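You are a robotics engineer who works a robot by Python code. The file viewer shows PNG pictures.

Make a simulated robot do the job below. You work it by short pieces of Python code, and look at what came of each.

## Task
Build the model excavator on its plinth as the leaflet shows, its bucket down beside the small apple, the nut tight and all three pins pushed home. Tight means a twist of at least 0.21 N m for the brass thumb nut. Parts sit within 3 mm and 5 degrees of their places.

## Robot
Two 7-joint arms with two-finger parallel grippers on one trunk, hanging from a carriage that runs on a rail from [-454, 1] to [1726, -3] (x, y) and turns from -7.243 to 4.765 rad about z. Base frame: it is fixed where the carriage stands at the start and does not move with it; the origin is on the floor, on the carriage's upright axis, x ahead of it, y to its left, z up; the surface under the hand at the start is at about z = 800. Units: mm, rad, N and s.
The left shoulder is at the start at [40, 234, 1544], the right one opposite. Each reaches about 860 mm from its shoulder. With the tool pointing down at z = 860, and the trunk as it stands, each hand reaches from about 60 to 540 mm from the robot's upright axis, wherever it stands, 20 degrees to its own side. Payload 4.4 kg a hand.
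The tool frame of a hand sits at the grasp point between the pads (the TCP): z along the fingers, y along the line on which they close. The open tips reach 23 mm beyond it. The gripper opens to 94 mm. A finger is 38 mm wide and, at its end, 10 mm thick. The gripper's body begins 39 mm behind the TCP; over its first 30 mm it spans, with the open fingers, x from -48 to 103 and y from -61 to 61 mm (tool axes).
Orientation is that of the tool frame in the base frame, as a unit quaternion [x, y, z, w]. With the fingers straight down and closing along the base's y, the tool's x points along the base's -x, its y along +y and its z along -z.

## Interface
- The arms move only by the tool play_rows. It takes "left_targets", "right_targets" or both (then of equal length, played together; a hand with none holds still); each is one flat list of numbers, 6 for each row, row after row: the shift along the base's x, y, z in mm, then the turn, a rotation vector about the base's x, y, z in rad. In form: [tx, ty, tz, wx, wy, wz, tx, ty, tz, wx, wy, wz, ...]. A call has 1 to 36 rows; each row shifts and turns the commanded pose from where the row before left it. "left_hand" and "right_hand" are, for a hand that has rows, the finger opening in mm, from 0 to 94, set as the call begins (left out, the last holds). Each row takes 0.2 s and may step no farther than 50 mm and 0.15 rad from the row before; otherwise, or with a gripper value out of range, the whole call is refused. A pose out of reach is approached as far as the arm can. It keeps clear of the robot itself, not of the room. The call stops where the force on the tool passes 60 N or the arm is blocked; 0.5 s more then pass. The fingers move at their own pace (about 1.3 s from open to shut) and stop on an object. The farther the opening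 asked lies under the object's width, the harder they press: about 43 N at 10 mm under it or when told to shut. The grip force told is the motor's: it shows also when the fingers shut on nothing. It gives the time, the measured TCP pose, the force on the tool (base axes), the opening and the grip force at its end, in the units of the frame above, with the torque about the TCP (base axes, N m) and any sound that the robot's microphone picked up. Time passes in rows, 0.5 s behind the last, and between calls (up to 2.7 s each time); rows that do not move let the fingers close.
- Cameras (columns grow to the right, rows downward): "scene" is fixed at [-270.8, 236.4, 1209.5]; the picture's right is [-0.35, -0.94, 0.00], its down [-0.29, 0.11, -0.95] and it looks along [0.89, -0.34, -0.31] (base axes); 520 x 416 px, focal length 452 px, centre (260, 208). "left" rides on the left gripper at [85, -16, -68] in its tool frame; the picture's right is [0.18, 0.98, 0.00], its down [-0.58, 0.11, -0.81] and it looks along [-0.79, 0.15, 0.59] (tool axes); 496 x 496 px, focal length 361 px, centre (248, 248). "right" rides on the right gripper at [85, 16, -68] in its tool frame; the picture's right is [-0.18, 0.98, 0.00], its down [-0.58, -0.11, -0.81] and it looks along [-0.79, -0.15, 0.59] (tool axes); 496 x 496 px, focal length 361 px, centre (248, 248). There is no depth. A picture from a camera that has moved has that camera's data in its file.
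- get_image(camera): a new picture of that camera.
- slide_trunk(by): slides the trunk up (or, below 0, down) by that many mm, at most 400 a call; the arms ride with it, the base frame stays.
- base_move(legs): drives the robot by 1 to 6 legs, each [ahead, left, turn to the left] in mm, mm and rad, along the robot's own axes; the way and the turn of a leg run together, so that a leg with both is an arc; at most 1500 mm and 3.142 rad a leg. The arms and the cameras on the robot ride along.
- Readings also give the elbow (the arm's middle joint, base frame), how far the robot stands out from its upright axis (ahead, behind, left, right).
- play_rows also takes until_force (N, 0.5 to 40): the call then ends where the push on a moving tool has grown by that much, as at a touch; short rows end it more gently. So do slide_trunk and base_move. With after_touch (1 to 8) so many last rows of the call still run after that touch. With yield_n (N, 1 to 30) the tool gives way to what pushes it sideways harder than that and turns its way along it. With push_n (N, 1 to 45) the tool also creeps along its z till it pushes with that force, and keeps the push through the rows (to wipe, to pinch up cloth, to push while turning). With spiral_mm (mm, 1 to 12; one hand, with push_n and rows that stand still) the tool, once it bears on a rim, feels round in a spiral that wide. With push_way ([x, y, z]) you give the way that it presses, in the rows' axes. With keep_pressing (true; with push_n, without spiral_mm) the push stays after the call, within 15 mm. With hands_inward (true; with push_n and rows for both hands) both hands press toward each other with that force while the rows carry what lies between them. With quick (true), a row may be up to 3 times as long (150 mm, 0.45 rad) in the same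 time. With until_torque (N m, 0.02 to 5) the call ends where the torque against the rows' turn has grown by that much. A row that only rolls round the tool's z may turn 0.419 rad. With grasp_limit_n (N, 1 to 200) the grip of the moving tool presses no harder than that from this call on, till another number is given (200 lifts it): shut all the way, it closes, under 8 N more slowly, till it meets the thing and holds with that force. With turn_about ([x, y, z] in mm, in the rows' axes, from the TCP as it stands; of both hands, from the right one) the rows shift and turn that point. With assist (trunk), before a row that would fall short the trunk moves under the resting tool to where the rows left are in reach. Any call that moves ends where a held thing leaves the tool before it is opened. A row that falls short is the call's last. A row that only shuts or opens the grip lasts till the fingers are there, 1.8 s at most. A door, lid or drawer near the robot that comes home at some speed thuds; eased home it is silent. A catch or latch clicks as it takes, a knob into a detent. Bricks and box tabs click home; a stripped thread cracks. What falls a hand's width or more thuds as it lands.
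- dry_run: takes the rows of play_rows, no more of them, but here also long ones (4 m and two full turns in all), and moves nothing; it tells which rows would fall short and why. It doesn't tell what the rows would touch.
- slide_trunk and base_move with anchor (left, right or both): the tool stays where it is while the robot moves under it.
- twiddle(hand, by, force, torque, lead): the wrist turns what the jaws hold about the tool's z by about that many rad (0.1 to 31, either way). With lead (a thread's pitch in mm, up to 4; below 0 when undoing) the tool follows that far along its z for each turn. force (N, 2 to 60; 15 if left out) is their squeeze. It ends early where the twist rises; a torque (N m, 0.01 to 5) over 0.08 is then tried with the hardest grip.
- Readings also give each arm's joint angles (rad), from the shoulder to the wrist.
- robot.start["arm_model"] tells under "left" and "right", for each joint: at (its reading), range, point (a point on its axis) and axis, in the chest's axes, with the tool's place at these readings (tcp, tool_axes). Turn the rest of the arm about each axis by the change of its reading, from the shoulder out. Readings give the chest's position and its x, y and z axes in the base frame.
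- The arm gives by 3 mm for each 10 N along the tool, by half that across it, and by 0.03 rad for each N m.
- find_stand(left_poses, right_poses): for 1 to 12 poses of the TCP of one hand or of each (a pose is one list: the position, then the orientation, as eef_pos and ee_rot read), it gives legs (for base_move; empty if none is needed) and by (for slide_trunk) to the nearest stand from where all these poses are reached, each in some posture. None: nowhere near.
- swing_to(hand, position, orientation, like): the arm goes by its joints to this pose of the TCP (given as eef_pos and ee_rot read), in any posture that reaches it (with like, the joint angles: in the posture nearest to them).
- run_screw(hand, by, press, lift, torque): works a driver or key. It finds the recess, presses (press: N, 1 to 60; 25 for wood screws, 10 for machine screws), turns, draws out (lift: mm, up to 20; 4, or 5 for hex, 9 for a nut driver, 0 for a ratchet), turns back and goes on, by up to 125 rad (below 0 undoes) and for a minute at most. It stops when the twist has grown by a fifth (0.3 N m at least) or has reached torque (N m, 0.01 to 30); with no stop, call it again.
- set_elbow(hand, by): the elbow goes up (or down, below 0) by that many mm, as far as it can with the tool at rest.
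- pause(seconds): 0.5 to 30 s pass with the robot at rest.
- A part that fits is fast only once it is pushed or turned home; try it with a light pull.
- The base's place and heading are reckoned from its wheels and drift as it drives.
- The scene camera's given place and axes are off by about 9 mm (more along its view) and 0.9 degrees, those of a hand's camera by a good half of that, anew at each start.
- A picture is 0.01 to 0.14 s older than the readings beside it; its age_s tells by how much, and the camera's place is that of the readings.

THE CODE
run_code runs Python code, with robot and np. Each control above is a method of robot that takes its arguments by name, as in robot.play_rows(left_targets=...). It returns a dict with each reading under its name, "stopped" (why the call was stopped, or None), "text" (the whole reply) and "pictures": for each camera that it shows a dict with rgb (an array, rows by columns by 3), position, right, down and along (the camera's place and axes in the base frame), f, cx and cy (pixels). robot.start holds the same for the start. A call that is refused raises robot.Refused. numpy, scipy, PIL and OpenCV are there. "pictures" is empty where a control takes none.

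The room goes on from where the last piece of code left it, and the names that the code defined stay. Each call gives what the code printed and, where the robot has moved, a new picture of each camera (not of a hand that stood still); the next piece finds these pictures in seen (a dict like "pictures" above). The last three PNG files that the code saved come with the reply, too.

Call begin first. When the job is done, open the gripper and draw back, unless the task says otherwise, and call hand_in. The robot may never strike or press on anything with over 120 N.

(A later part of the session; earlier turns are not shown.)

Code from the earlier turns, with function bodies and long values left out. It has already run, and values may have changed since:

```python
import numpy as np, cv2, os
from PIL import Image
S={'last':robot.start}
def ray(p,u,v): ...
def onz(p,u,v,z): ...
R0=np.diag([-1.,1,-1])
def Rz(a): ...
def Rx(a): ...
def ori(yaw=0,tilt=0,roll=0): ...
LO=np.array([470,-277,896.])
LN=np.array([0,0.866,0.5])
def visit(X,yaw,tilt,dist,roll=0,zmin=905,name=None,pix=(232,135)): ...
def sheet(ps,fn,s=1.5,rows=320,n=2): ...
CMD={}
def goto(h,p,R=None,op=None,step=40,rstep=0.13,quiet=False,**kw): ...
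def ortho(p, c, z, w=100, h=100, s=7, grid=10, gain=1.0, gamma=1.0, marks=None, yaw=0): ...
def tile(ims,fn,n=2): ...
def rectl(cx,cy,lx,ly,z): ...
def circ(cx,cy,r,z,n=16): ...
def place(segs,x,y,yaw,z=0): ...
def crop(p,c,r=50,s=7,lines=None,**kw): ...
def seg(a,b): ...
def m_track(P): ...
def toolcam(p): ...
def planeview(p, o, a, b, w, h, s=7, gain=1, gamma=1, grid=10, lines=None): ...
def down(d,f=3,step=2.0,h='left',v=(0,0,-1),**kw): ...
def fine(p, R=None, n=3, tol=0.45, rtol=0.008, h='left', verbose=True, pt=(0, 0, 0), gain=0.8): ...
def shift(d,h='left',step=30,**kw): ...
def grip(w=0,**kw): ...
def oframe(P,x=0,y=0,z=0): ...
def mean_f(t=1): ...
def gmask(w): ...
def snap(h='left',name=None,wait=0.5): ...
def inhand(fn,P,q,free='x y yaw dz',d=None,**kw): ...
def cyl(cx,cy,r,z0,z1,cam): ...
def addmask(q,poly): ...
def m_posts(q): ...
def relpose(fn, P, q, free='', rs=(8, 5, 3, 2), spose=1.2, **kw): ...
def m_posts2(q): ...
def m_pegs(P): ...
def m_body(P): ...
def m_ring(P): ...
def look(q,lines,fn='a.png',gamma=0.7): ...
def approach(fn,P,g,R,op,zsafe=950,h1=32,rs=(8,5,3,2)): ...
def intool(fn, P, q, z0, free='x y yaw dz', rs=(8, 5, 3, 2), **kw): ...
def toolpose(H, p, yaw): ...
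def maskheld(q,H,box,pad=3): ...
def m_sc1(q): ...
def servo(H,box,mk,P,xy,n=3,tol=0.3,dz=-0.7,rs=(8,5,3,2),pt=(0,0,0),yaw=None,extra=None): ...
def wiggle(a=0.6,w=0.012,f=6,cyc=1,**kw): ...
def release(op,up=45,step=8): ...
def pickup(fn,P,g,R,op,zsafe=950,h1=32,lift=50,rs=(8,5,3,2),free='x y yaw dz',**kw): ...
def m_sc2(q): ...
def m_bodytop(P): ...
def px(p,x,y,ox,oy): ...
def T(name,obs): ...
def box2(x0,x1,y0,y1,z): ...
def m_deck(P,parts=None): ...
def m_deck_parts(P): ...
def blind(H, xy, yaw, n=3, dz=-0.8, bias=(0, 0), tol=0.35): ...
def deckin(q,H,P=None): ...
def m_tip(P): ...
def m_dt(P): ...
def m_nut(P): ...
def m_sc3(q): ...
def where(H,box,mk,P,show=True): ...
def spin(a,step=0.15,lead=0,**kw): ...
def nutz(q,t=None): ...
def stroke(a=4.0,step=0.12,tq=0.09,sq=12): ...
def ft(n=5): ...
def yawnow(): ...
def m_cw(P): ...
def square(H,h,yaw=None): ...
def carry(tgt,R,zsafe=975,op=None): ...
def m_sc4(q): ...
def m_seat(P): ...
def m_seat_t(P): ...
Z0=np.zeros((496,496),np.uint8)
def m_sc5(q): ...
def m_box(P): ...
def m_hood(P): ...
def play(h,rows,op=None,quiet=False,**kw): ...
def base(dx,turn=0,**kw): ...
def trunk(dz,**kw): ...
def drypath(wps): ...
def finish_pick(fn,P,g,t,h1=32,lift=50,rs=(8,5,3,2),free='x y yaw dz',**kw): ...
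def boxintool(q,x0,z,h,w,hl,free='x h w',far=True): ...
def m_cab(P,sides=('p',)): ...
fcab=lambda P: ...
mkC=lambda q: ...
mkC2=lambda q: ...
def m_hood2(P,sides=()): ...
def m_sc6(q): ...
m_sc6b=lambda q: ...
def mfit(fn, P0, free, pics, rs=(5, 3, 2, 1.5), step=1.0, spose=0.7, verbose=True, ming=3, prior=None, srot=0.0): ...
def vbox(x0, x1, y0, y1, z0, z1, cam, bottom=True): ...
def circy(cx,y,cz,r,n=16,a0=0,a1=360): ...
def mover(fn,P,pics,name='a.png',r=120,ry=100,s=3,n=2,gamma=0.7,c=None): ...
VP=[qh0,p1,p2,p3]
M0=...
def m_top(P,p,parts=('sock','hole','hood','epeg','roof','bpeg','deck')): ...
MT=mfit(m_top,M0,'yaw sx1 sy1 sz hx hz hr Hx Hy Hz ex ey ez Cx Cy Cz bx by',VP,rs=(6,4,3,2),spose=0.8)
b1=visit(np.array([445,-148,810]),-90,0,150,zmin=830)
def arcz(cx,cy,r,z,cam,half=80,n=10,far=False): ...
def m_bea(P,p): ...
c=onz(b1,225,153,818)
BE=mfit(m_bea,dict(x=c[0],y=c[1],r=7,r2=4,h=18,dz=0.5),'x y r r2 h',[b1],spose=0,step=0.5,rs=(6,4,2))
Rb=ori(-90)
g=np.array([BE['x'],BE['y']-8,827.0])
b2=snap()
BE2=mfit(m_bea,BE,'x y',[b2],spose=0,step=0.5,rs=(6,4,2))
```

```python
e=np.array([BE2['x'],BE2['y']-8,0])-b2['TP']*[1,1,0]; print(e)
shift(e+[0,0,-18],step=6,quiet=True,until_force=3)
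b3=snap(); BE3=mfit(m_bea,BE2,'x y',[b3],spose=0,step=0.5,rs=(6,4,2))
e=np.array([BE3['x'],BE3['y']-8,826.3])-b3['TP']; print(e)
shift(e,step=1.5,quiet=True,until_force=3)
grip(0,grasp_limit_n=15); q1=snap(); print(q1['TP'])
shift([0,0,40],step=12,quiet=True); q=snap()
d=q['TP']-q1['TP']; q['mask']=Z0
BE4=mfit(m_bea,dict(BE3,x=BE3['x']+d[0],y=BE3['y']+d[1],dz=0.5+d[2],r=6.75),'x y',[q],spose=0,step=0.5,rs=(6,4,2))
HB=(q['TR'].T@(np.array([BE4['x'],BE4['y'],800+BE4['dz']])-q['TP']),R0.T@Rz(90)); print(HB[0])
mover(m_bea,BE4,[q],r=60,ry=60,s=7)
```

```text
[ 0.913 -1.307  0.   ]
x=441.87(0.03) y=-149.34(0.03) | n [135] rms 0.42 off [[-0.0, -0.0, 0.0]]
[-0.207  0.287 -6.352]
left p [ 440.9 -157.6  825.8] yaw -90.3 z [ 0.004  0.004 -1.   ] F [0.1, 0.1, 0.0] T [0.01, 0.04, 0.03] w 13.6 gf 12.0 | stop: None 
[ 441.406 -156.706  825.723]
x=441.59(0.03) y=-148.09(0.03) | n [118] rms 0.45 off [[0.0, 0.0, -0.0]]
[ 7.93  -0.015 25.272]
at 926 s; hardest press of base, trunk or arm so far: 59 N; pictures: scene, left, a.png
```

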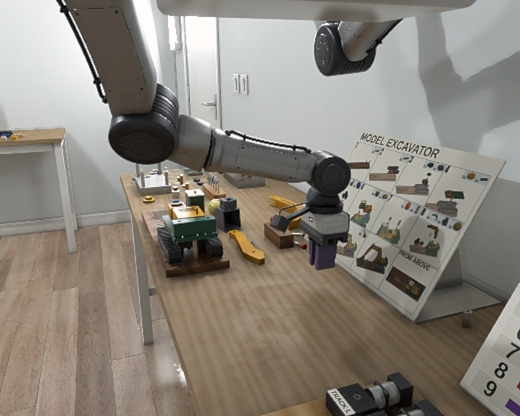

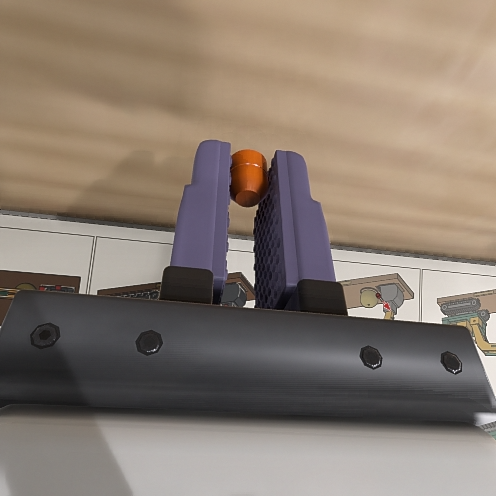

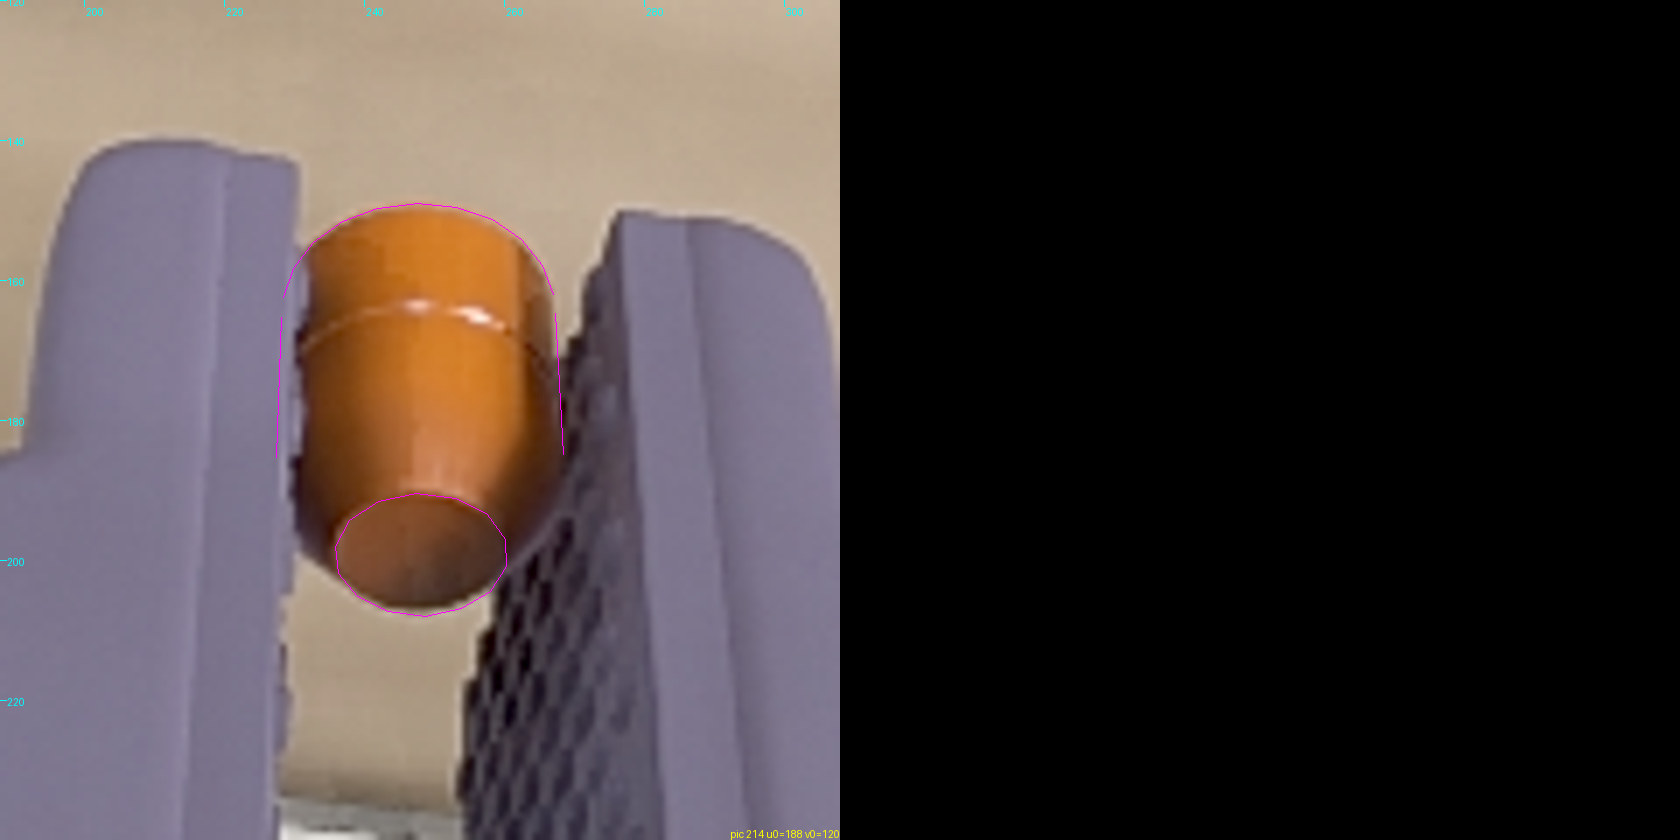

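```python
def rel(q,fn,P,rs=(7,5,3,2),spose=1.5,free='',**kw):
    Q=mfit(fn,P,free,[q],rs=rs,spose=spose,verbose=False,**kw); return q['TP']-Q['_off'][0],Q
def servo2(H,box,fn,P,tgt,n=3,tol=0.3,adv=(0,0,-0.7),ax=(1,1,0),pt=(0,0,0),rs=(7,5,3,2),show=True,gain=0.85):
    for k in range(n+1):
        q=snap()
        if box is not None: maskheld(q,H,box)
        t,Q=rel(q,fn,P,rs); o=t+q['TR']@(H[0]+H[1]@np.array(pt,float)); e=(np.array(tgt,float)-o)*ax
        print('servo',k,'obj',o.round(2),'err',e.round(2),'off',Q['_off'][0].round(1),'F',S['last']['left_mean force'])
        if abs(e).max()<tol or k==n: break
        play('left',[list(e*gain+np.array(adv))+[0,0,0]],quiet=True)
    if show: look(q,np.array(fn(Q,q))+Q['_off'][0])
    return q,o
bp=oframe(MT,MT['bx'],MT['by'],950)
tp,Rt=toolpose(HB,bp,0); print(tp)
goto('left',[460,-120,930],step=25,quiet=True)
goto('left',[540,-40,1010],step=30,quiet=True)
carry(tp,Rt,zsafe=1010)
bxB=((-7,7),(-7,7),(0,17))
fT=lambda P,p:m_top(P,p,('sock','hood','roof'))
q,o=servo2(HB,bxB,fT,MT,bp,n=3)
```

```text
[717.593  17.444 975.272]
servo 0 obj [716.52  26.98 950.71] err [ 1.06 -1.61 -0.  ] off [ 1.3 -0.4 -2.1] F [-0.01, -0.01, -0.21]
servo 1 obj [716.92  25.79 949.92] err [ 0.66 -0.41  0.  ] off [ 0.3 -0.4 -1.9] F [0.27, -0.03, -0.01]
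servo 2 obj [717.69  25.62 949.27] err [-0.11 -0.24  0.  ] off [ 1.4 -1.3 -2.2] F [0.22, -0.24, 0.14]
at 935 s; hardest press of base, trunk or arm so far: 59 N; pictures: scene, left, a.png
```

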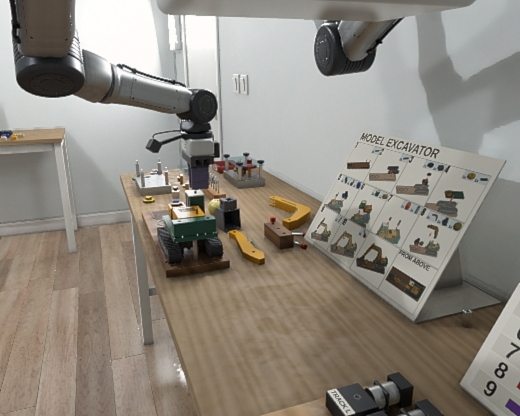

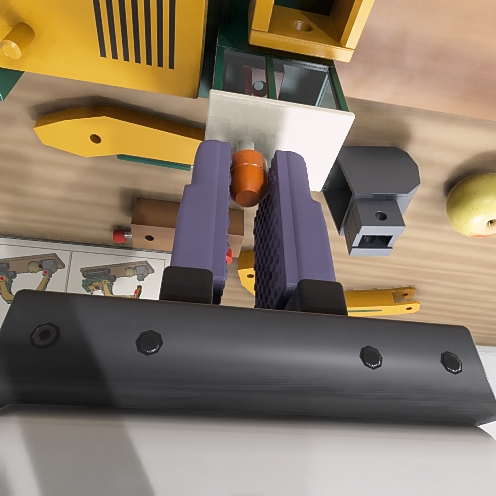

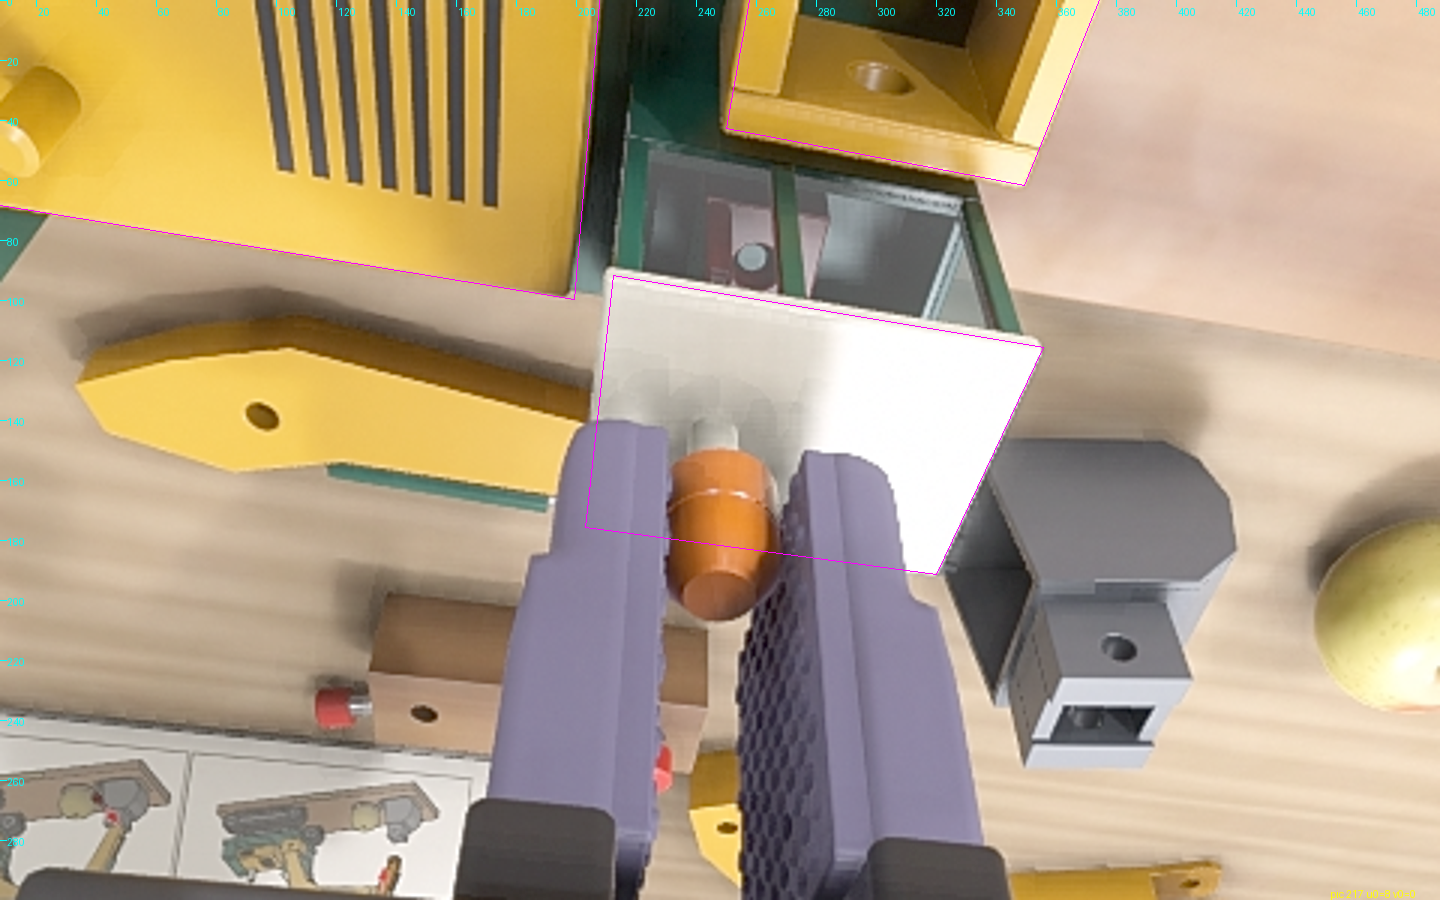

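```python
def m_peg(P,p): 
    cam=p['position']; return np.array(cyl(P['x'],P['y'],P['r'],P['z']+0.3,P['z']+P['h'],cam)+arcz(P['x'],P['y'],P['r'],P['z'],cam))
t,Q=rel(q,fT,MT); off=Q['_off'][0]
PG=mfit(m_peg,dict(x=bp[0]+off[0],y=bp[1]+off[1],z=937.5+off[2],r=3.0,h=3),'x y',[dict(q,mask=Z0)],spose=0,step=0.3,rs=(3,2,1.5),ming=1.5)
ob=q['TP']+q['TR']@HB[0]; print('peg-beacon',np.array([PG['x'],PG['y'],PG['z']])-ob)
mover(m_peg,PG,[q],r=40,ry=40,s=10,gamma=2)
```

```text
x=718.53(0.04) y=23.31(0.07) | n [48] rms 0.22 off [[-0.0, -0.0, 0.0]]
peg-beacon [ -0.516  -0.965 -11.766]
at 935 s; hardest press of base, trunk or arm so far: 59 N; pictures: a.png
```

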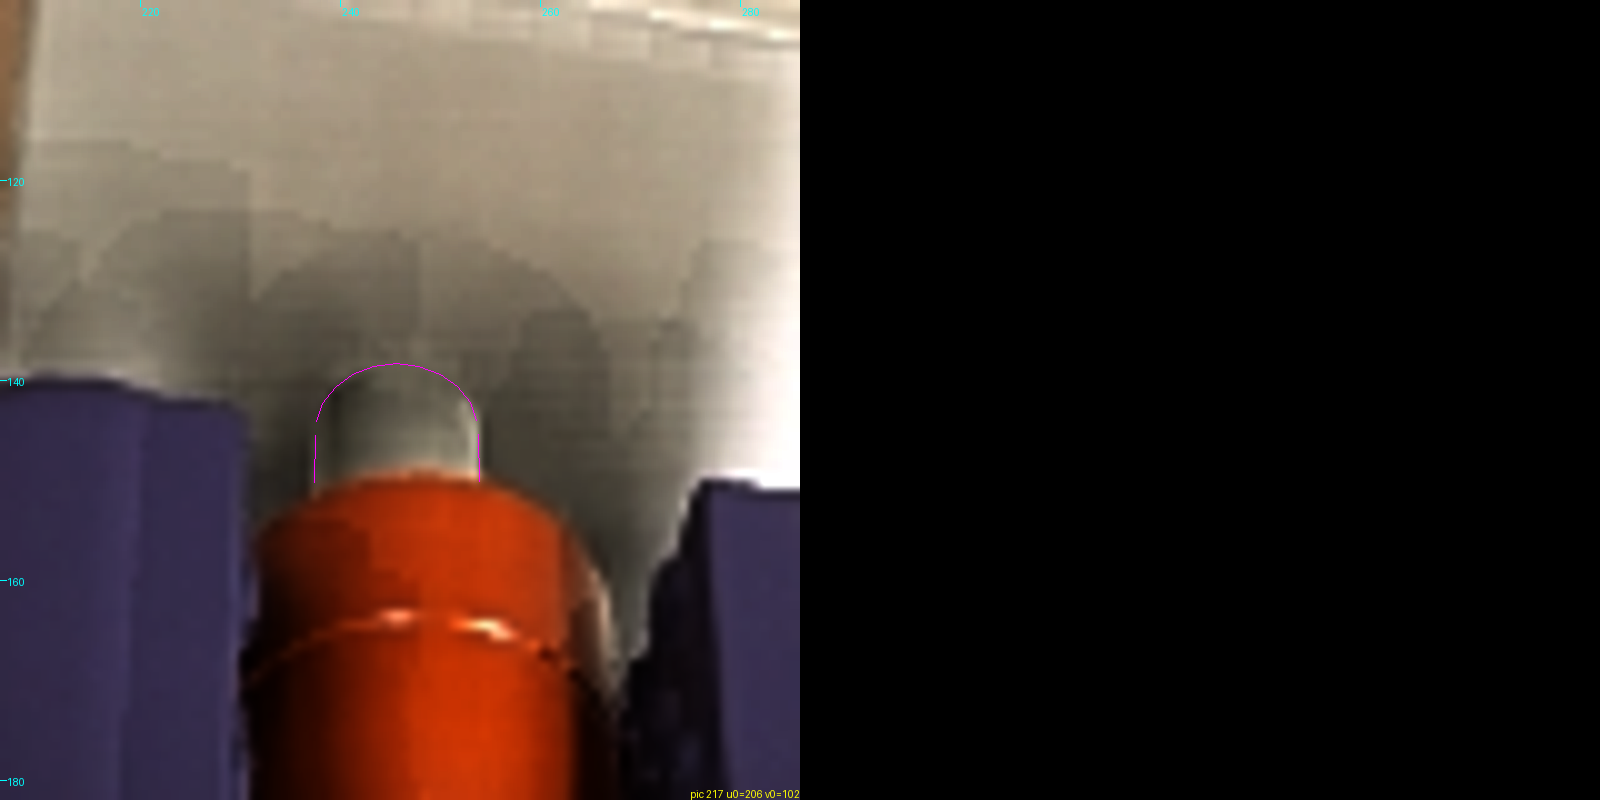

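```python
def where2(H,box,fn,P,show=True,pt=(0,0,0),rs=(7,5,3,2)):
    q=snap()
    if box is not None: maskheld(q,H,box)
    t,Q=rel(q,fn,P,rs); o=t+q['TR']@(H[0]+H[1]@np.array(pt,float))
    print('obj',o.round(2),'tool',q['TP'].round(1),'F',S['last']['left_mean force'],'T',S['last']['left_torque'])
    if show: look(q,np.array(fn(Q,q))+Q['_off'][0])
    return q,o
shift([-0.45,-0.6,-0.7],quiet=True)
r=down(14,2.5,step=0.6,quiet=True); print(r['stopped'],r.get('heard'))
q,o=where2(HB,bxB,fT,MT)
```

```text
left p [717.1  15.7 971. ] yaw -90.3 z [ 0.006  0.008 -1.   ] F [-0.1, -0.3, -0.1] T [0.02, -0.03, -0.01] w 13.5 gf 12.6 | stop: stopped in row 6 (left hand): the force on the tool changed by as much as was asked; the commanded pose now lies on the row's line, as far along as the tool got 
   !! ["stopped in row 6 (left hand): the force on the tool changed by as much as was asked; the commanded pose now lies on the row's line, as far along as the tool got"]
stopped in row 6 (left hand): the force on the tool changed by as much as was asked; the commanded pose now lies on the row's line, as far along as the tool got None
obj [717.12  24.81 947.43] tool [717.3  16.  970.8] F [-0.55, 0.08, 0.34] T [-0.01, 0.0, 0.0]
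at 937 s; hardest press of base, trunk or arm so far: 59 N; pictures: scene, a.png
```

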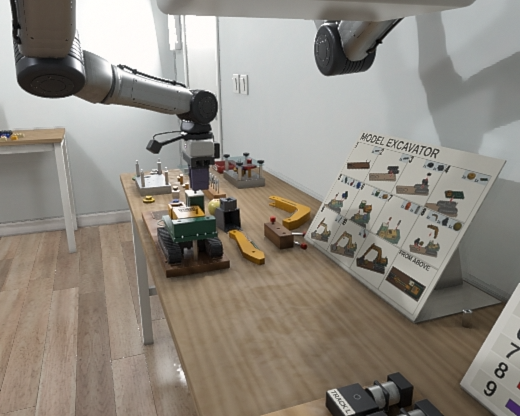

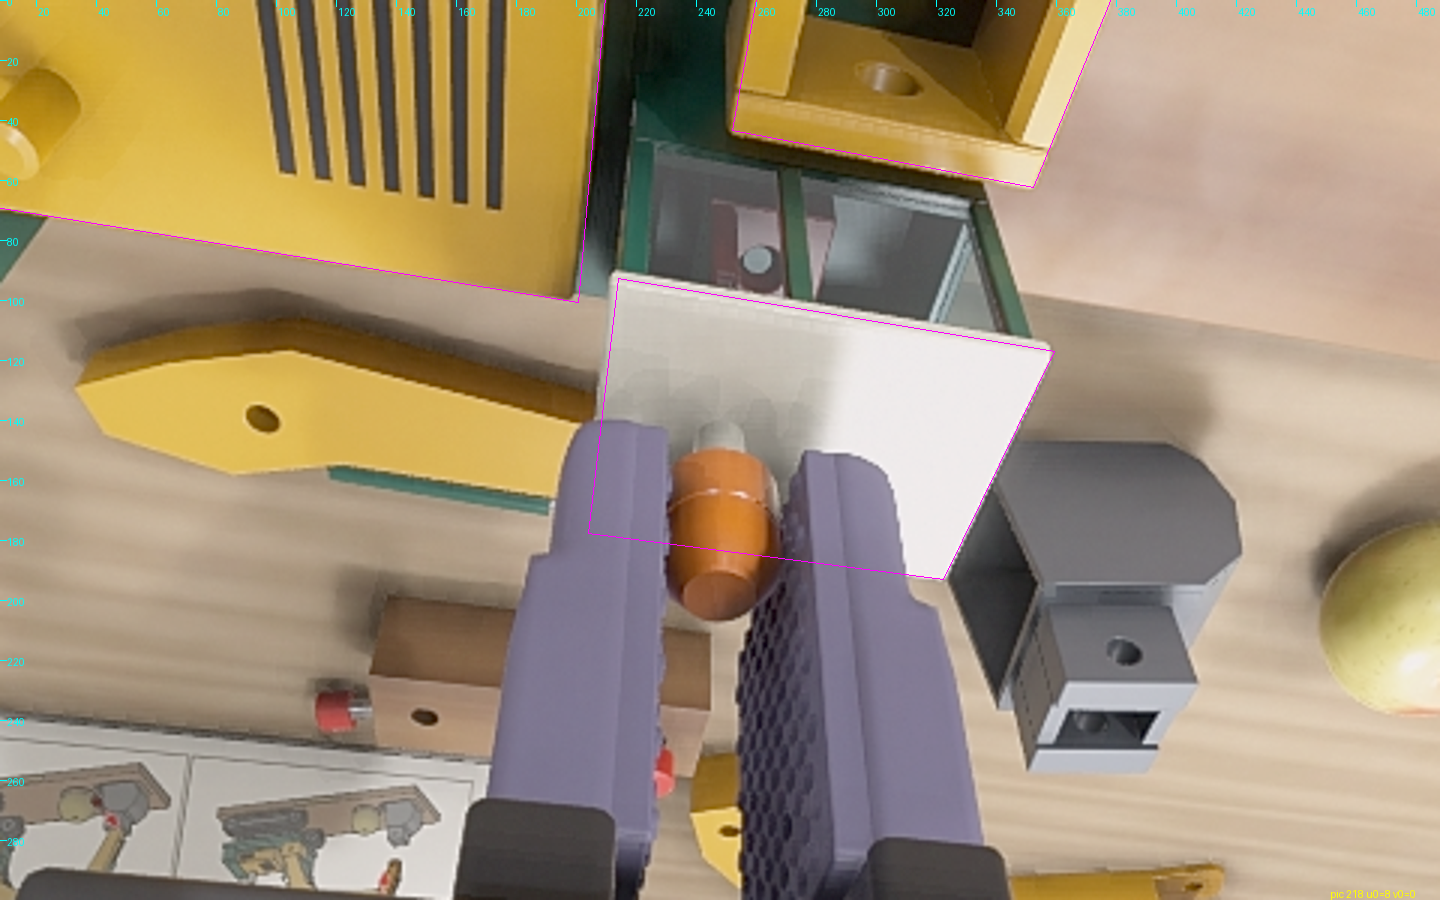

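```python
shift([0,0,1.0],quiet=True); shift([0,1.2,0],quiet=True)
r=down(11,2.5,step=0.6,quiet=True); print(r['stopped'],r.get('heard'))
q,o=where2(HB,bxB,fT,MT)
```

```text
left p [717.5  18.  963.4] yaw -90.3 z [ 0.006  0.006 -1.   ] F [-1.2, 1.9, 1.4] T [0.04, 0.0, -0.02] w 13.5 gf 13.0 | stop: stopped in row 16 (left hand): the force on the tool changed by as much as was asked; the commanded pose now lies on the row's line, as far along as the tool got {'heard': 'snap'}
   !! ['heard: snap', "stopped in row 16 (left hand): the force on the tool changed by as much as was asked; the commanded pose now lies on the row's line, as far along as the tool got"]
stopped in row 16 (left hand): the force on the tool changed by as much as was asked; the commanded pose now lies on the row's line, as far along as the tool got snap
obj [716.94  27.16 940.57] tool [717.9  18.3 964.2] F [0.08, 1.17, 0.06] T [0.01, -0.02, 0.0]
at 943 s; hardest press of base, trunk or arm so far: 59 N; pictures: scene, left, a.png
```

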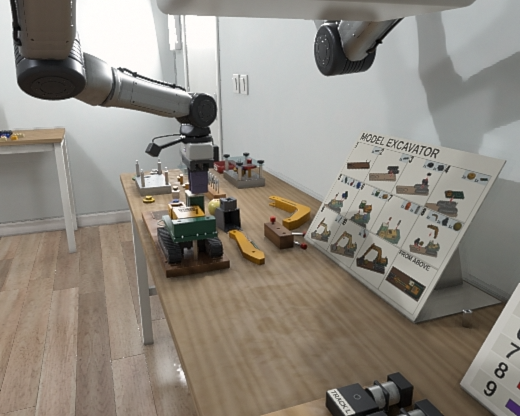

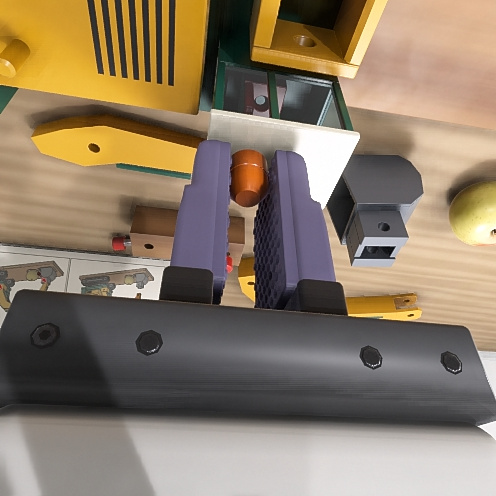

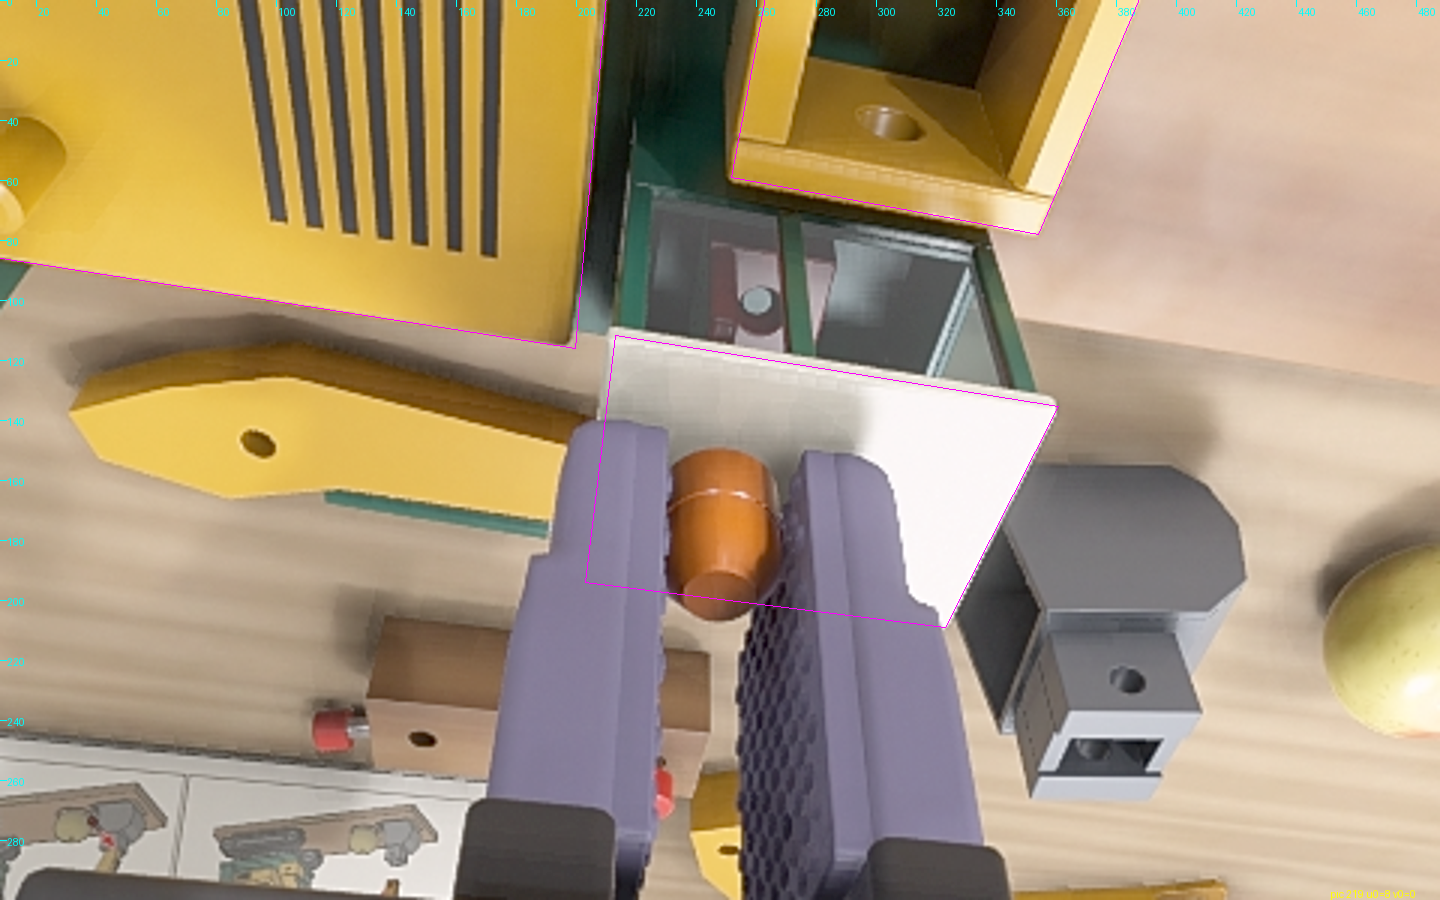

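```python
shift([0,0.3,0],quiet=True)
r=down(3,5,step=0.6)
grip(30,quiet=True); shift([0,0,35],step=8,quiet=True)
goto('left',CMD['left'][0]+[0,30,10],op=80,quiet=True)
p4=visit(oframe(MT,37,-29,940),-90,40,170,zmin=925)
Image.fromarray(crop(p4,oframe(MT,37,-29,940),70,6)).save('a.png')
```

```text
left p [717.5  18.  963.4] yaw -90.3 z [ 0.006  0.006 -1.   ] F [-0.3, 0.5, 0.4] T [0.0, 0.01, 0.01] w 13.5 gf 12.2 | stop: stopped in row 5 (left hand): the force on the tool changed by as much as was asked; the commanded pose now lies on the row's line, as far along as the tool got 
   !! ["stopped in row 5 (left hand): the force on the tool changed by as much as was asked; the commanded pose now lies on the row's line, as far along as the tool got"]
pic 220 [717.13   25.657 940.   ] -90 40 {'leaf': 320, 'wall': 505, 'z': 947} q [0.796, 0.51, -1.237, 1.389, 1.524, -0.911, -1.009]
at 950 s; hardest press of base, trunk or arm so far: 59 N; pictures: scene, left, a.png
```

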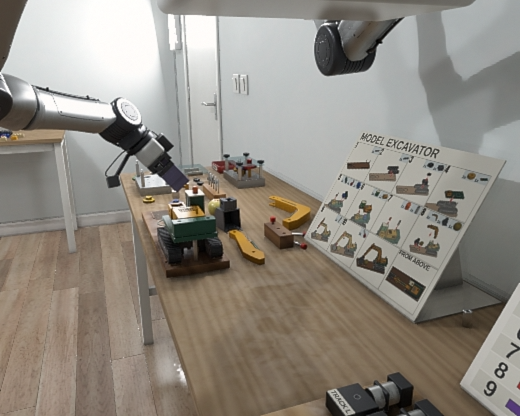

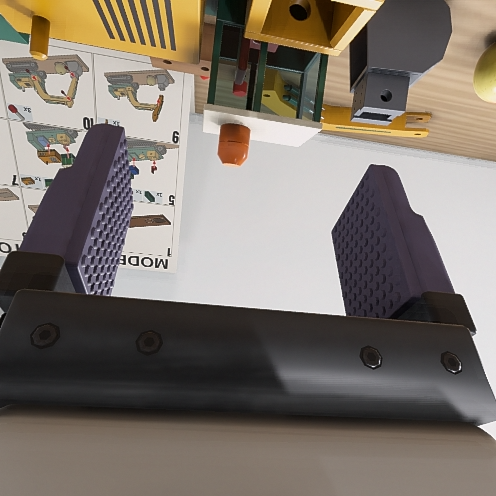

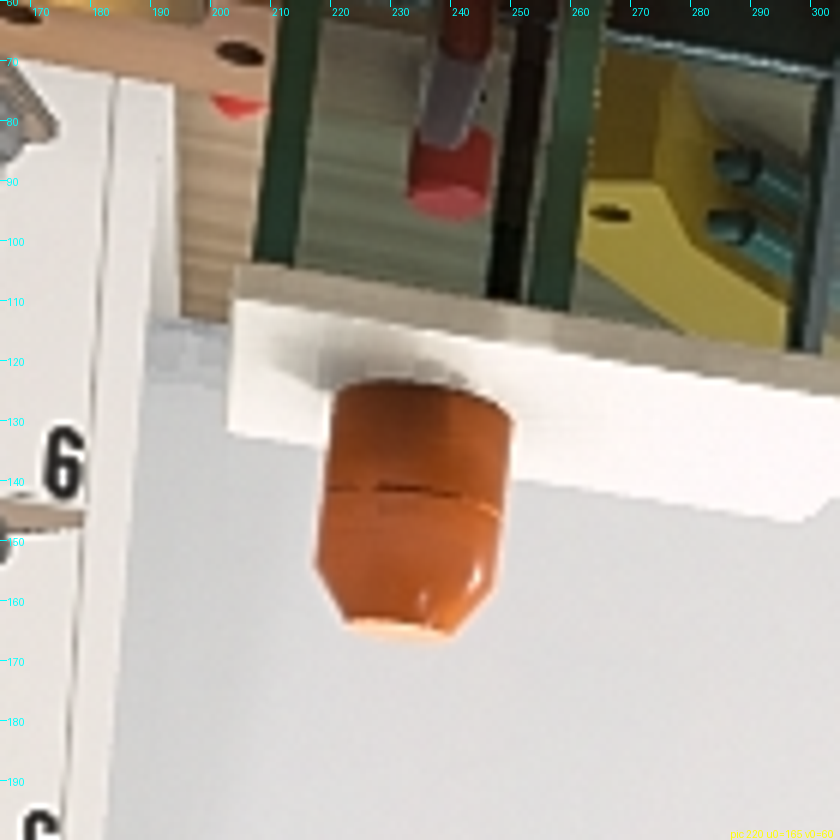

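```python
def boxpts(x0,x1,y0,y1,z0,z1,st=8):
    xs,ys,zs=[np.linspace(a,b,max(2,int(abs(b-a)/st)+1)) for a,b in((x0,x1),(y0,y1),(z0,z1))]
    G=np.array(np.meshgrid(xs,ys,zs)).reshape(3,-1).T
    m=(G[:,0]==xs[0])|(G[:,0]==xs[-1])|(G[:,1]==ys[0])|(G[:,1]==ys[-1])|(G[:,2]==zs[0])|(G[:,2]==zs[-1]); return G[m]
def gpts(w):
    F=[boxpts(-18.5,18.5,s*w/2,s*(w/2+10),0,23,5) for s in(1,-1)]+[boxpts(-18.5,18.5,s*w/2,s*(w/2+14),-39,0,5) for s in(1,-1)]
    a=np.linspace(0,2*np.pi,24); W=np.array([[60*np.cos(t),60*np.sin(t),z] for t in a for z in np.arange(-215,-105,12)])
    B=[boxpts(-25,25,-max(48,w/2+14),max(48,w/2+14),-60,-39),boxpts(-48,48,-52,52,-110,-55),boxpts(48,110,-40,10,-95,-50),W]
    return np.concatenate(F),np.concatenate(B)
def d_card(P,x0,x1,foot):
    n=LN; o=np.array([0,foot,800.]); u=np.array([0,-0.5,0.866])
    dn=(P-o)@n; du=(P-o)@u; dx=np.maximum(np.maximum(x0-P[:,0],P[:,0]-x1),0)
    return np.sqrt(dx**2+np.maximum(np.abs(dn+3)-3,0)**2+np.maximum(du-325,0)**2)
EX=np.array([225,-308.5,800.]); F,B=gpts(30); res=[]
for yaw in range(-180,180,10):
  for tilt in range(-60,61,10):
    R=ori(yaw,tilt)
    for gx in(-8,0,8):
      gp=np.array([gx,0,14.]); tp=EX+[0,0,19]-R@gp
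      Pf=tp+F@R.T; Pb=tp+B@R.T; P=np.r_[Pf,Pb]
      res.append((min(d_card(P,260,675,-222).min(),d_card(P,-200,128,-187).min(),P[:,1].min()+440,Pb[:,2].min()-800),yaw,tilt,gx,d_card(P,260,675,-222).min(),d_card(P,-200,128,-187).min(),Pf[:,2].min()-800,Pb[:,2].min()-800))
res.sort(reverse=True)
for r in res[:25]: print(np.round(r,0))
print((np.array([0,-222,800.])-LO)@LN)
```

```text
[  12. -160.  -50.    8.   16.   13.   -7.   20.]
[   9. -160.  -50.    0.   11.    9.   -1.   27.]
[   8. -160.  -60.   -8.   28.   16.    5.   19.]
[   7. -160.  -60.    0.   32.   20.   -2.   12.]
[   5. -120.  -20.    0.    5.   14.    4.   60.]
[   5. -160.  -60.    8.   37.   25.   -8.    5.]
[   5. -170.  -60.    8.   39.    7.   -8.    5.]
[   4. -160.  -50.   -8.    6.    4.    5.   33.]
[ 4. 50. 20.  8.  5.  5.  7. 44.]
[   3. -170.  -60.    0.   34.    3.   -2.   12.]
[  3. 110. -60.   8.   3.   3.  -8.   5.]
[   2. -130.  -20.   -8.    2.    3.    7.   63.]
[   2. -130.  -20.    0.    2.    4.    4.   60.]
[  1. 110. -60.   0.   1.   5.  -2.  12.]
[ 1. 30. 10. -8.  3.  1.  6. 62.]
[   1. -130.  -20.    8.    1.    4.    1.   58.]
[ 1. 30. 40.  8. 35.  1.  5.  2.]
[   1. -110.  -20.    0.    1.   25.    4.   60.]
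[ 1. 40. 20.  8.  6.  1.  7. 44.]
[ 1. 40. 20. -8. 20.  1.  1. 39.]
[ 1. 40. 30.  0. 31.  1.  2. 19.]
[   0. -120.  -20.    8.    6.   15.    1.   58.]
[  0. 110. -60.  -8.   0.   6.   5.  19.]
[ 0. 40. 10. -8.  0.  2.  6. 62.]
[  0. 170.  40.   8.   0.  96.   5.   2.]
-0.36999999999999744
at 950 s; hardest press of base, trunk or arm so far: 59 N; pictures: none, as the robot has not moved
```

```python
goto('left',[640,100,1040],ori(-90,10),quiet=True)
goto('left',[560,40,1040],ori(-90,10),quiet=True)
base(-190)
goto('left',[280,-40,1020],ori(-90,10),quiet=True)
e1=visit(np.array([205,-300,830]),-90,15,300,zmin=880)
e2=visit(np.array([205,-300,830]),-90,25,260,zmin=850)
sheet([e1,e2],'a.png')
```

```text
left p [ 371.6   36.  1041.8] yaw -89.9 z [-0.001 -0.173 -0.985] F [0.3, -0.3, -0.5] T [0.04, -0.02, 0.01] w 79.6 gf 0.0 | stop: None 
left q [0.913, 0.503, -1.508, 2.025, 0.955, -1.412, -0.073] elbow [323.3, 388.7, 1214.5] out [696.0, 94.0, 451.0, 319.0] base [6.7, -2.7, 0.006] chest [10.7, -1.2, 1422.3]
['hardest press of base, trunk or arm so far: 59 N']
pic 221 [ 205 -300  830] -90 15 {'leaf': 98, 'wall': 250, 'z': 945} q [0.618, -0.033, -1.71, 1.777, 0.555, -1.431, 0.251]
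pic 222 [ 205 -300  830] -90 25 {'leaf': 66, 'wall': 247, 'z': 899} q [0.562, 0.012, -1.733, 1.672, 0.466, -1.127, 0.202]
at 960 s; hardest press of base, trunk or arm so far: 59 N; pictures: scene, right, left, a.png
```

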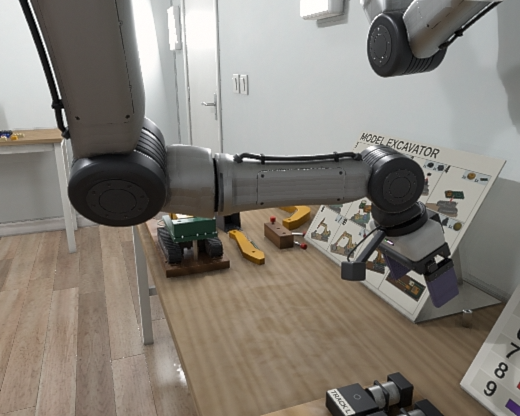

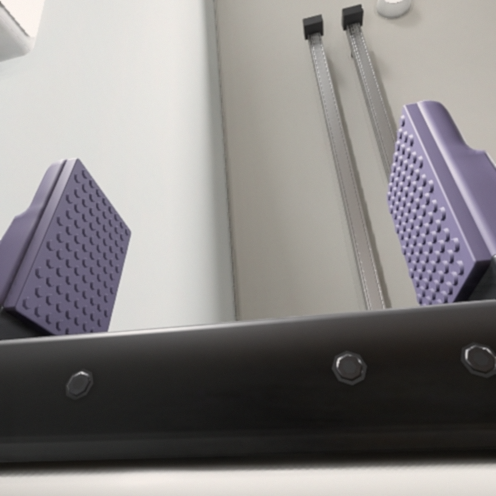

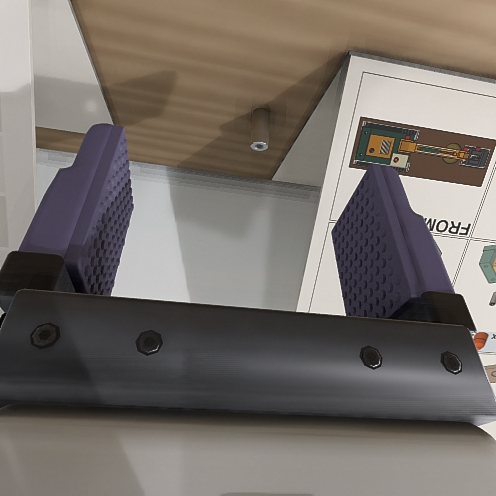

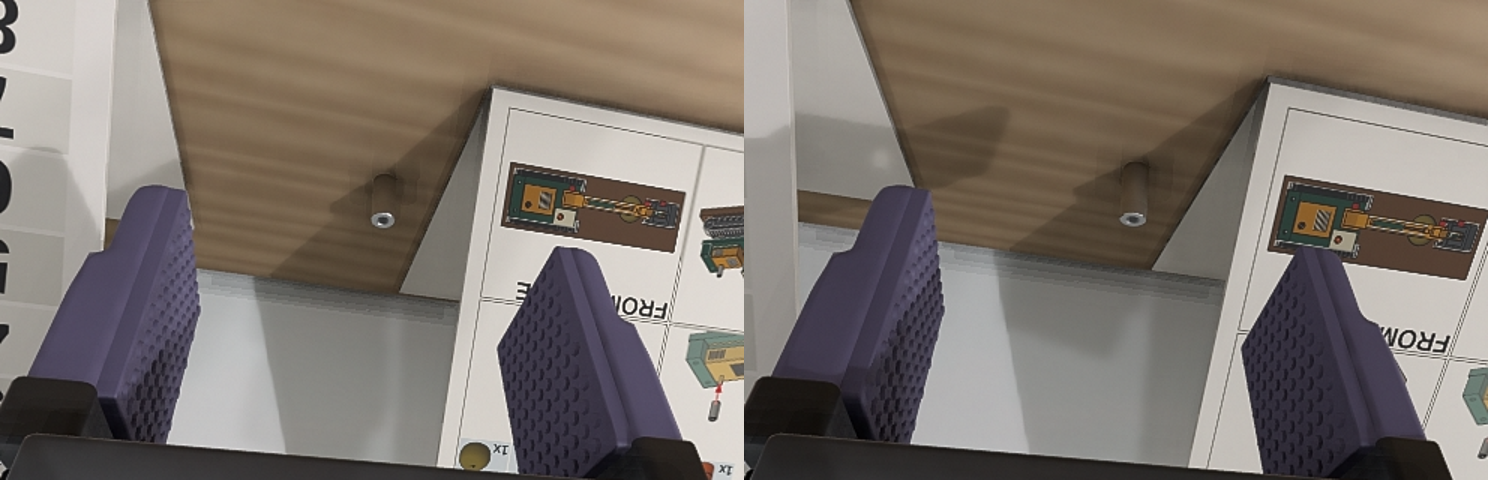

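```python
e3=visit(np.array([200,-280,840]),-115,20,330,zmin=880)
sheet([e1,e3],'a.png',s=1.5)
def onplane(p,u,v,o,n):
    d=ray(p,u,v); d=d[1] if isinstance(d,tuple) else d
    return p['position']+d*((o-p['position'])@n)/(d@n)
for nm,p,uv in [('tube top',e1,(255,146)),('tube top',e2,(259.3,146.3))]: print(nm,onz(p,*uv,828).round(1))
for nm,p,uv in [('leaf corner',e1,(328,58)),('leaf base far',e1,(267,194)),('card base',e1,(99,0)),('card base',e1,(124,120)),('leaf corner',e2,(350,52)),('leaf base far',e2,(272,179)),('card base',e2,(70,0)),('card base',e2,(108,120))]: print(nm,onz(p,*uv,802).round(1))
for p,uv in [(e1,(328,60)),(e1,(293,310)),(e2,(350,54)),(e2,(297,310))]: print('leaf edge',onplane(p,*uv,LO,LN).round(1))
```

```text
pic 223 [ 200 -280  840] -115 20 {'leaf': 125, 'wall': 274, 'z': 959} q [0.852, 0.11, -1.735, 1.808, 0.908, -1.192, -0.253]
tube top [ 224.7 -308.4  828. ]
tube top [ 225.1 -310.6  828. ]
leaf corner [ 260.8 -236.3  802. ]
leaf base far [ 261.1 -425.   802. ]
card base [ 111.5 -227.2  802. ]
card base [ 111.9 -333.2  802. ]
leaf corner [ 260.5 -236.8  802. ]
leaf base far [ 260.2 -426.6  802. ]
card base [ 111.3 -238.6  802. ]
card base [ 106.4 -353.7  802. ]
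leaf edge [ 257.5 -229.1  813. ]
leaf edge [ 259.1 -314.7  961.3]
leaf edge [ 256.6 -228.1  811.2]
leaf edge [ 257.4 -304.5  943.6]
at 961 s; hardest press of base, trunk or arm so far: 59 N; pictures: scene, left, a.png
```

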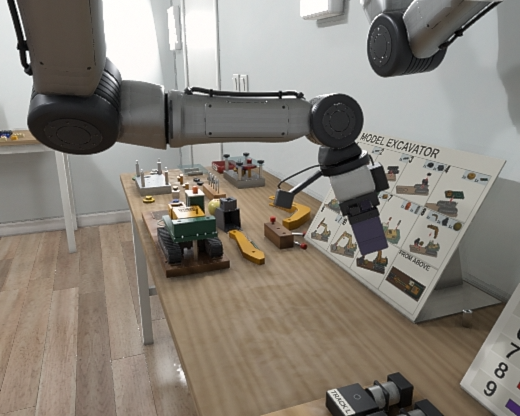

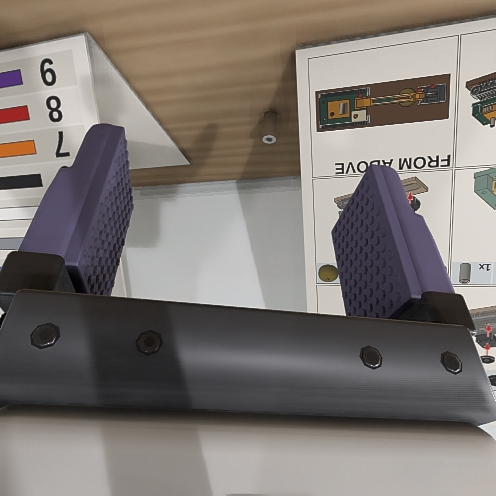

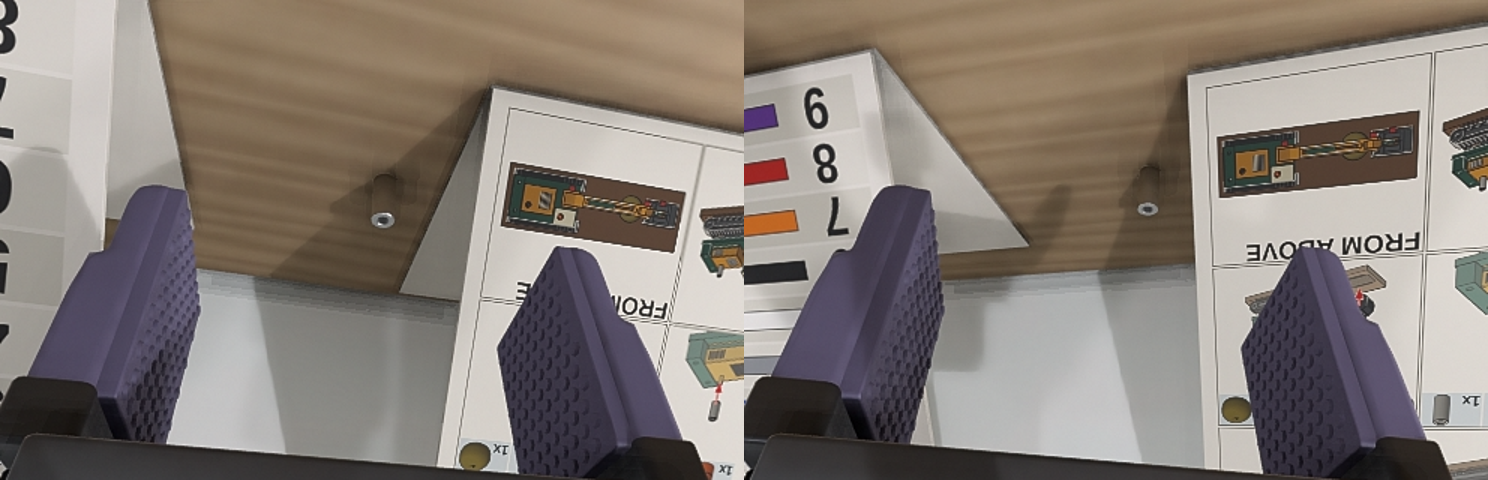

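```python
ex=np.array([1.,0,0])
print('card corner',onz(e3,88,33,802).round(1),'card far',onz(e3,189,164,802).round(1),'leaf corner',onz(e3,296,50,802).round(1))
for p,uv in [(e3,(88,35)),(e3,(98,100)),(e3,(128,300)),(e1,(77,0)),(e1,(70,150))]: print('card edge',onplane(p,*uv,np.array([111.5,0,0]),ex).round(1))
for p,uv in [(e3,(296,50)),(e3,(301,180)),(e3,(306,310)),(e1,(293,310)),(e2,(297,310))]: print('leaf edge',onplane(p,*uv,np.array([260.5,0,0]),ex).round(1))
F,B=gpts(28); res=[]
for yaw in range(-180,180,5):
  for tilt in range(-60,61,5):
    R=ori(yaw,tilt)
    for gx in(-10,0,10):
      gp=np.array([gx,0,15.]); tp=EX+[0,0,21]-R@gp
      Pf=tp+F@R.T; Pb=tp+B@R.T; P=np.r_[Pf,Pb]
      a,b=d_card(P,260,675,-235).min(),d_card(P,-200,112,-190).min()
      if Pf[:,2].min()>803: res.append((min(a,b,P[:,1].min()+440,Pb[:,2].min()-800),yaw,tilt,gx,a,b,Pf[:,2].min()-800,Pb[:,2].min()-800))
res.sort(reverse=True)
for r in res[:30]: print(np.round(r,0))
```

```text
card corner [ 112.5 -190.4  802. ] card far [ 108.8 -380.5  802. ] leaf corner [ 260.1 -236.7  802. ]
card edge [ 111.5 -191.7  802.2]
card edge [ 111.5 -214.4  841.8]
card edge [ 111.5 -294.4  983.2]
card edge [ 111.5 -204.4  835.5]
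card edge [ 111.5 -244.1  899.3]
leaf edge [ 260.5 -234.1  804.7]
leaf edge [ 260.5 -276.2  889.5]
leaf edge [ 260.5 -323.   983.9]
leaf edge [ 260.5 -319.4  960.2]
leaf edge [ 260.5 -314.8  943.1]
[ 13. 110. -60. -10.  13.  23.  10.  23.]
[ 13. 115. -55. -10.  13.  15.   9.  30.]
[ 13. 115. -60. -10.  16.  13.  10.  23.]
[  11. -160.  -55.  -10.   20.   11.    9.   30.]
[ 10. 110. -55. -10.  10.  25.   9.  30.]
[ 10. 105. -60. -10.  10.  32.  10.  23.]
[   8. -165.  -60.  -10.   24.    8.   10.   23.]
[   8. -160.  -60.  -10.   26.   22.   10.   23.]
[  8.  -5.  10. -10.   8.   8.   8.  64.]
[  7.   5.  10. -10.   9.   7.   8.  64.]
[  7. -10.  10. -10.   7.  10.   8.  64.]
[  7. 100. -60. -10.   7.  41.  10.  23.]
[  6.  15.  10. -10.   6.   8.   8.  64.]
[  6.   0.  10. -10.   9.   6.   8.  64.]
[  6. 105. -55. -10.   6.  33.   9.  30.]
[   6. -130.  -20.   10.    8.   11.    4.   60.]
[   6. -135.  -25.    0.    6.    8.    6.   59.]
[  6. 120. -55. -10.  15.   6.   9.  30.]
[   6. -135.  -20.    0.    6.    8.    7.   63.]
[  6.  10.  10. -10.   8.   6.   8.  64.]
[   6. -135.  -20.   10.    6.    6.    4.   60.]
[ 6. 40. 20.  0.  9.  6.  7. 44.]
[  5.  40.  15. -10.   9.   5.   6.  53.]
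[ 5. 30. 15.  0.  5.  6.  8. 55.]
[  5.  20.  10. -10.   5.   7.   8.  64.]
[  5. -60.  35.   0.   5.   8.   4.  11.]
[ 5. 45. 25. 10.  5.  7. 10. 38.]
[   5. -135.  -25.  -10.    5.    6.   10.   64.]
[  5. -60.  40.  10.   5.   8.   9.   7.]
[  5.  35.  15. -10.  12.   5.   6.  53.]
at 961 s; hardest press of base, trunk or arm so far: 59 N; pictures: none, as the robot has not moved
```

```python
e4=visit(np.array([120,-90,820]),-90,0,330,zmin=930)
if e4 is not None:
    Image.fromarray(ortho(e4,(120,-110),820,w=320,h=300,s=3,grid=20)).save('a.png')
am=robot.start['arm_model']['left']; 
print([ (j['range']) for j in am['joints']] if 'joints' in am else am)
```

```text
pic 224 [120 -90 820] -90 0 {'leaf': 282, 'wall': 413, 'z': 991} q [0.66, 0.251, -1.923, 2.334, 0.548, -1.81, 0.545]
{'at': [0.551, 0.23667, -0.47211, 1.50657, 0.45501, -1.89805, 0.4667], 'range': [[-1.15192, 2.96706], [-0.40143, 2.56563], [-2.56563, 2.56563], [0.03491, 2.51327], [-2.86234, 2.86234], [-2.00713, 2.00713], [-3.00197, 3.00197]], 'point': [[40.0, 161.4, 0.0], [40.0, 234.3, 0.0], [97.2, 260.7, -93.0], [256.1, 308.4, -298.4], [358.4, 272.2, -291.5], [545.6, 177.9, -220.4], [545.6, 177.9, -275.4]], 'axis': [[0.0, -1.0, 0.0], [0.852, 0.0, 0.5235], [-0.5089, -0.2345, 0.8283], [-0.2781, -0.8658, -0.416], [-0.8456, 0.4261, -0.3215], [-0.45, -0.893, 0.0001], [0.0, 0.0001, 1.0]], 'slides': [False, False, False, False, False, False, False], 'tcp': [545.6, 177.9, -382.4], 'tool_axes': [[-1.0, 0.0001, 0.0], [0.0001, 1.0, -0.0001], [0.0, -0.0001, -1.0]]}
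at 964 s; hardest press of base, trunk or arm so far: 59 N; pictures: scene, left, a.png
```

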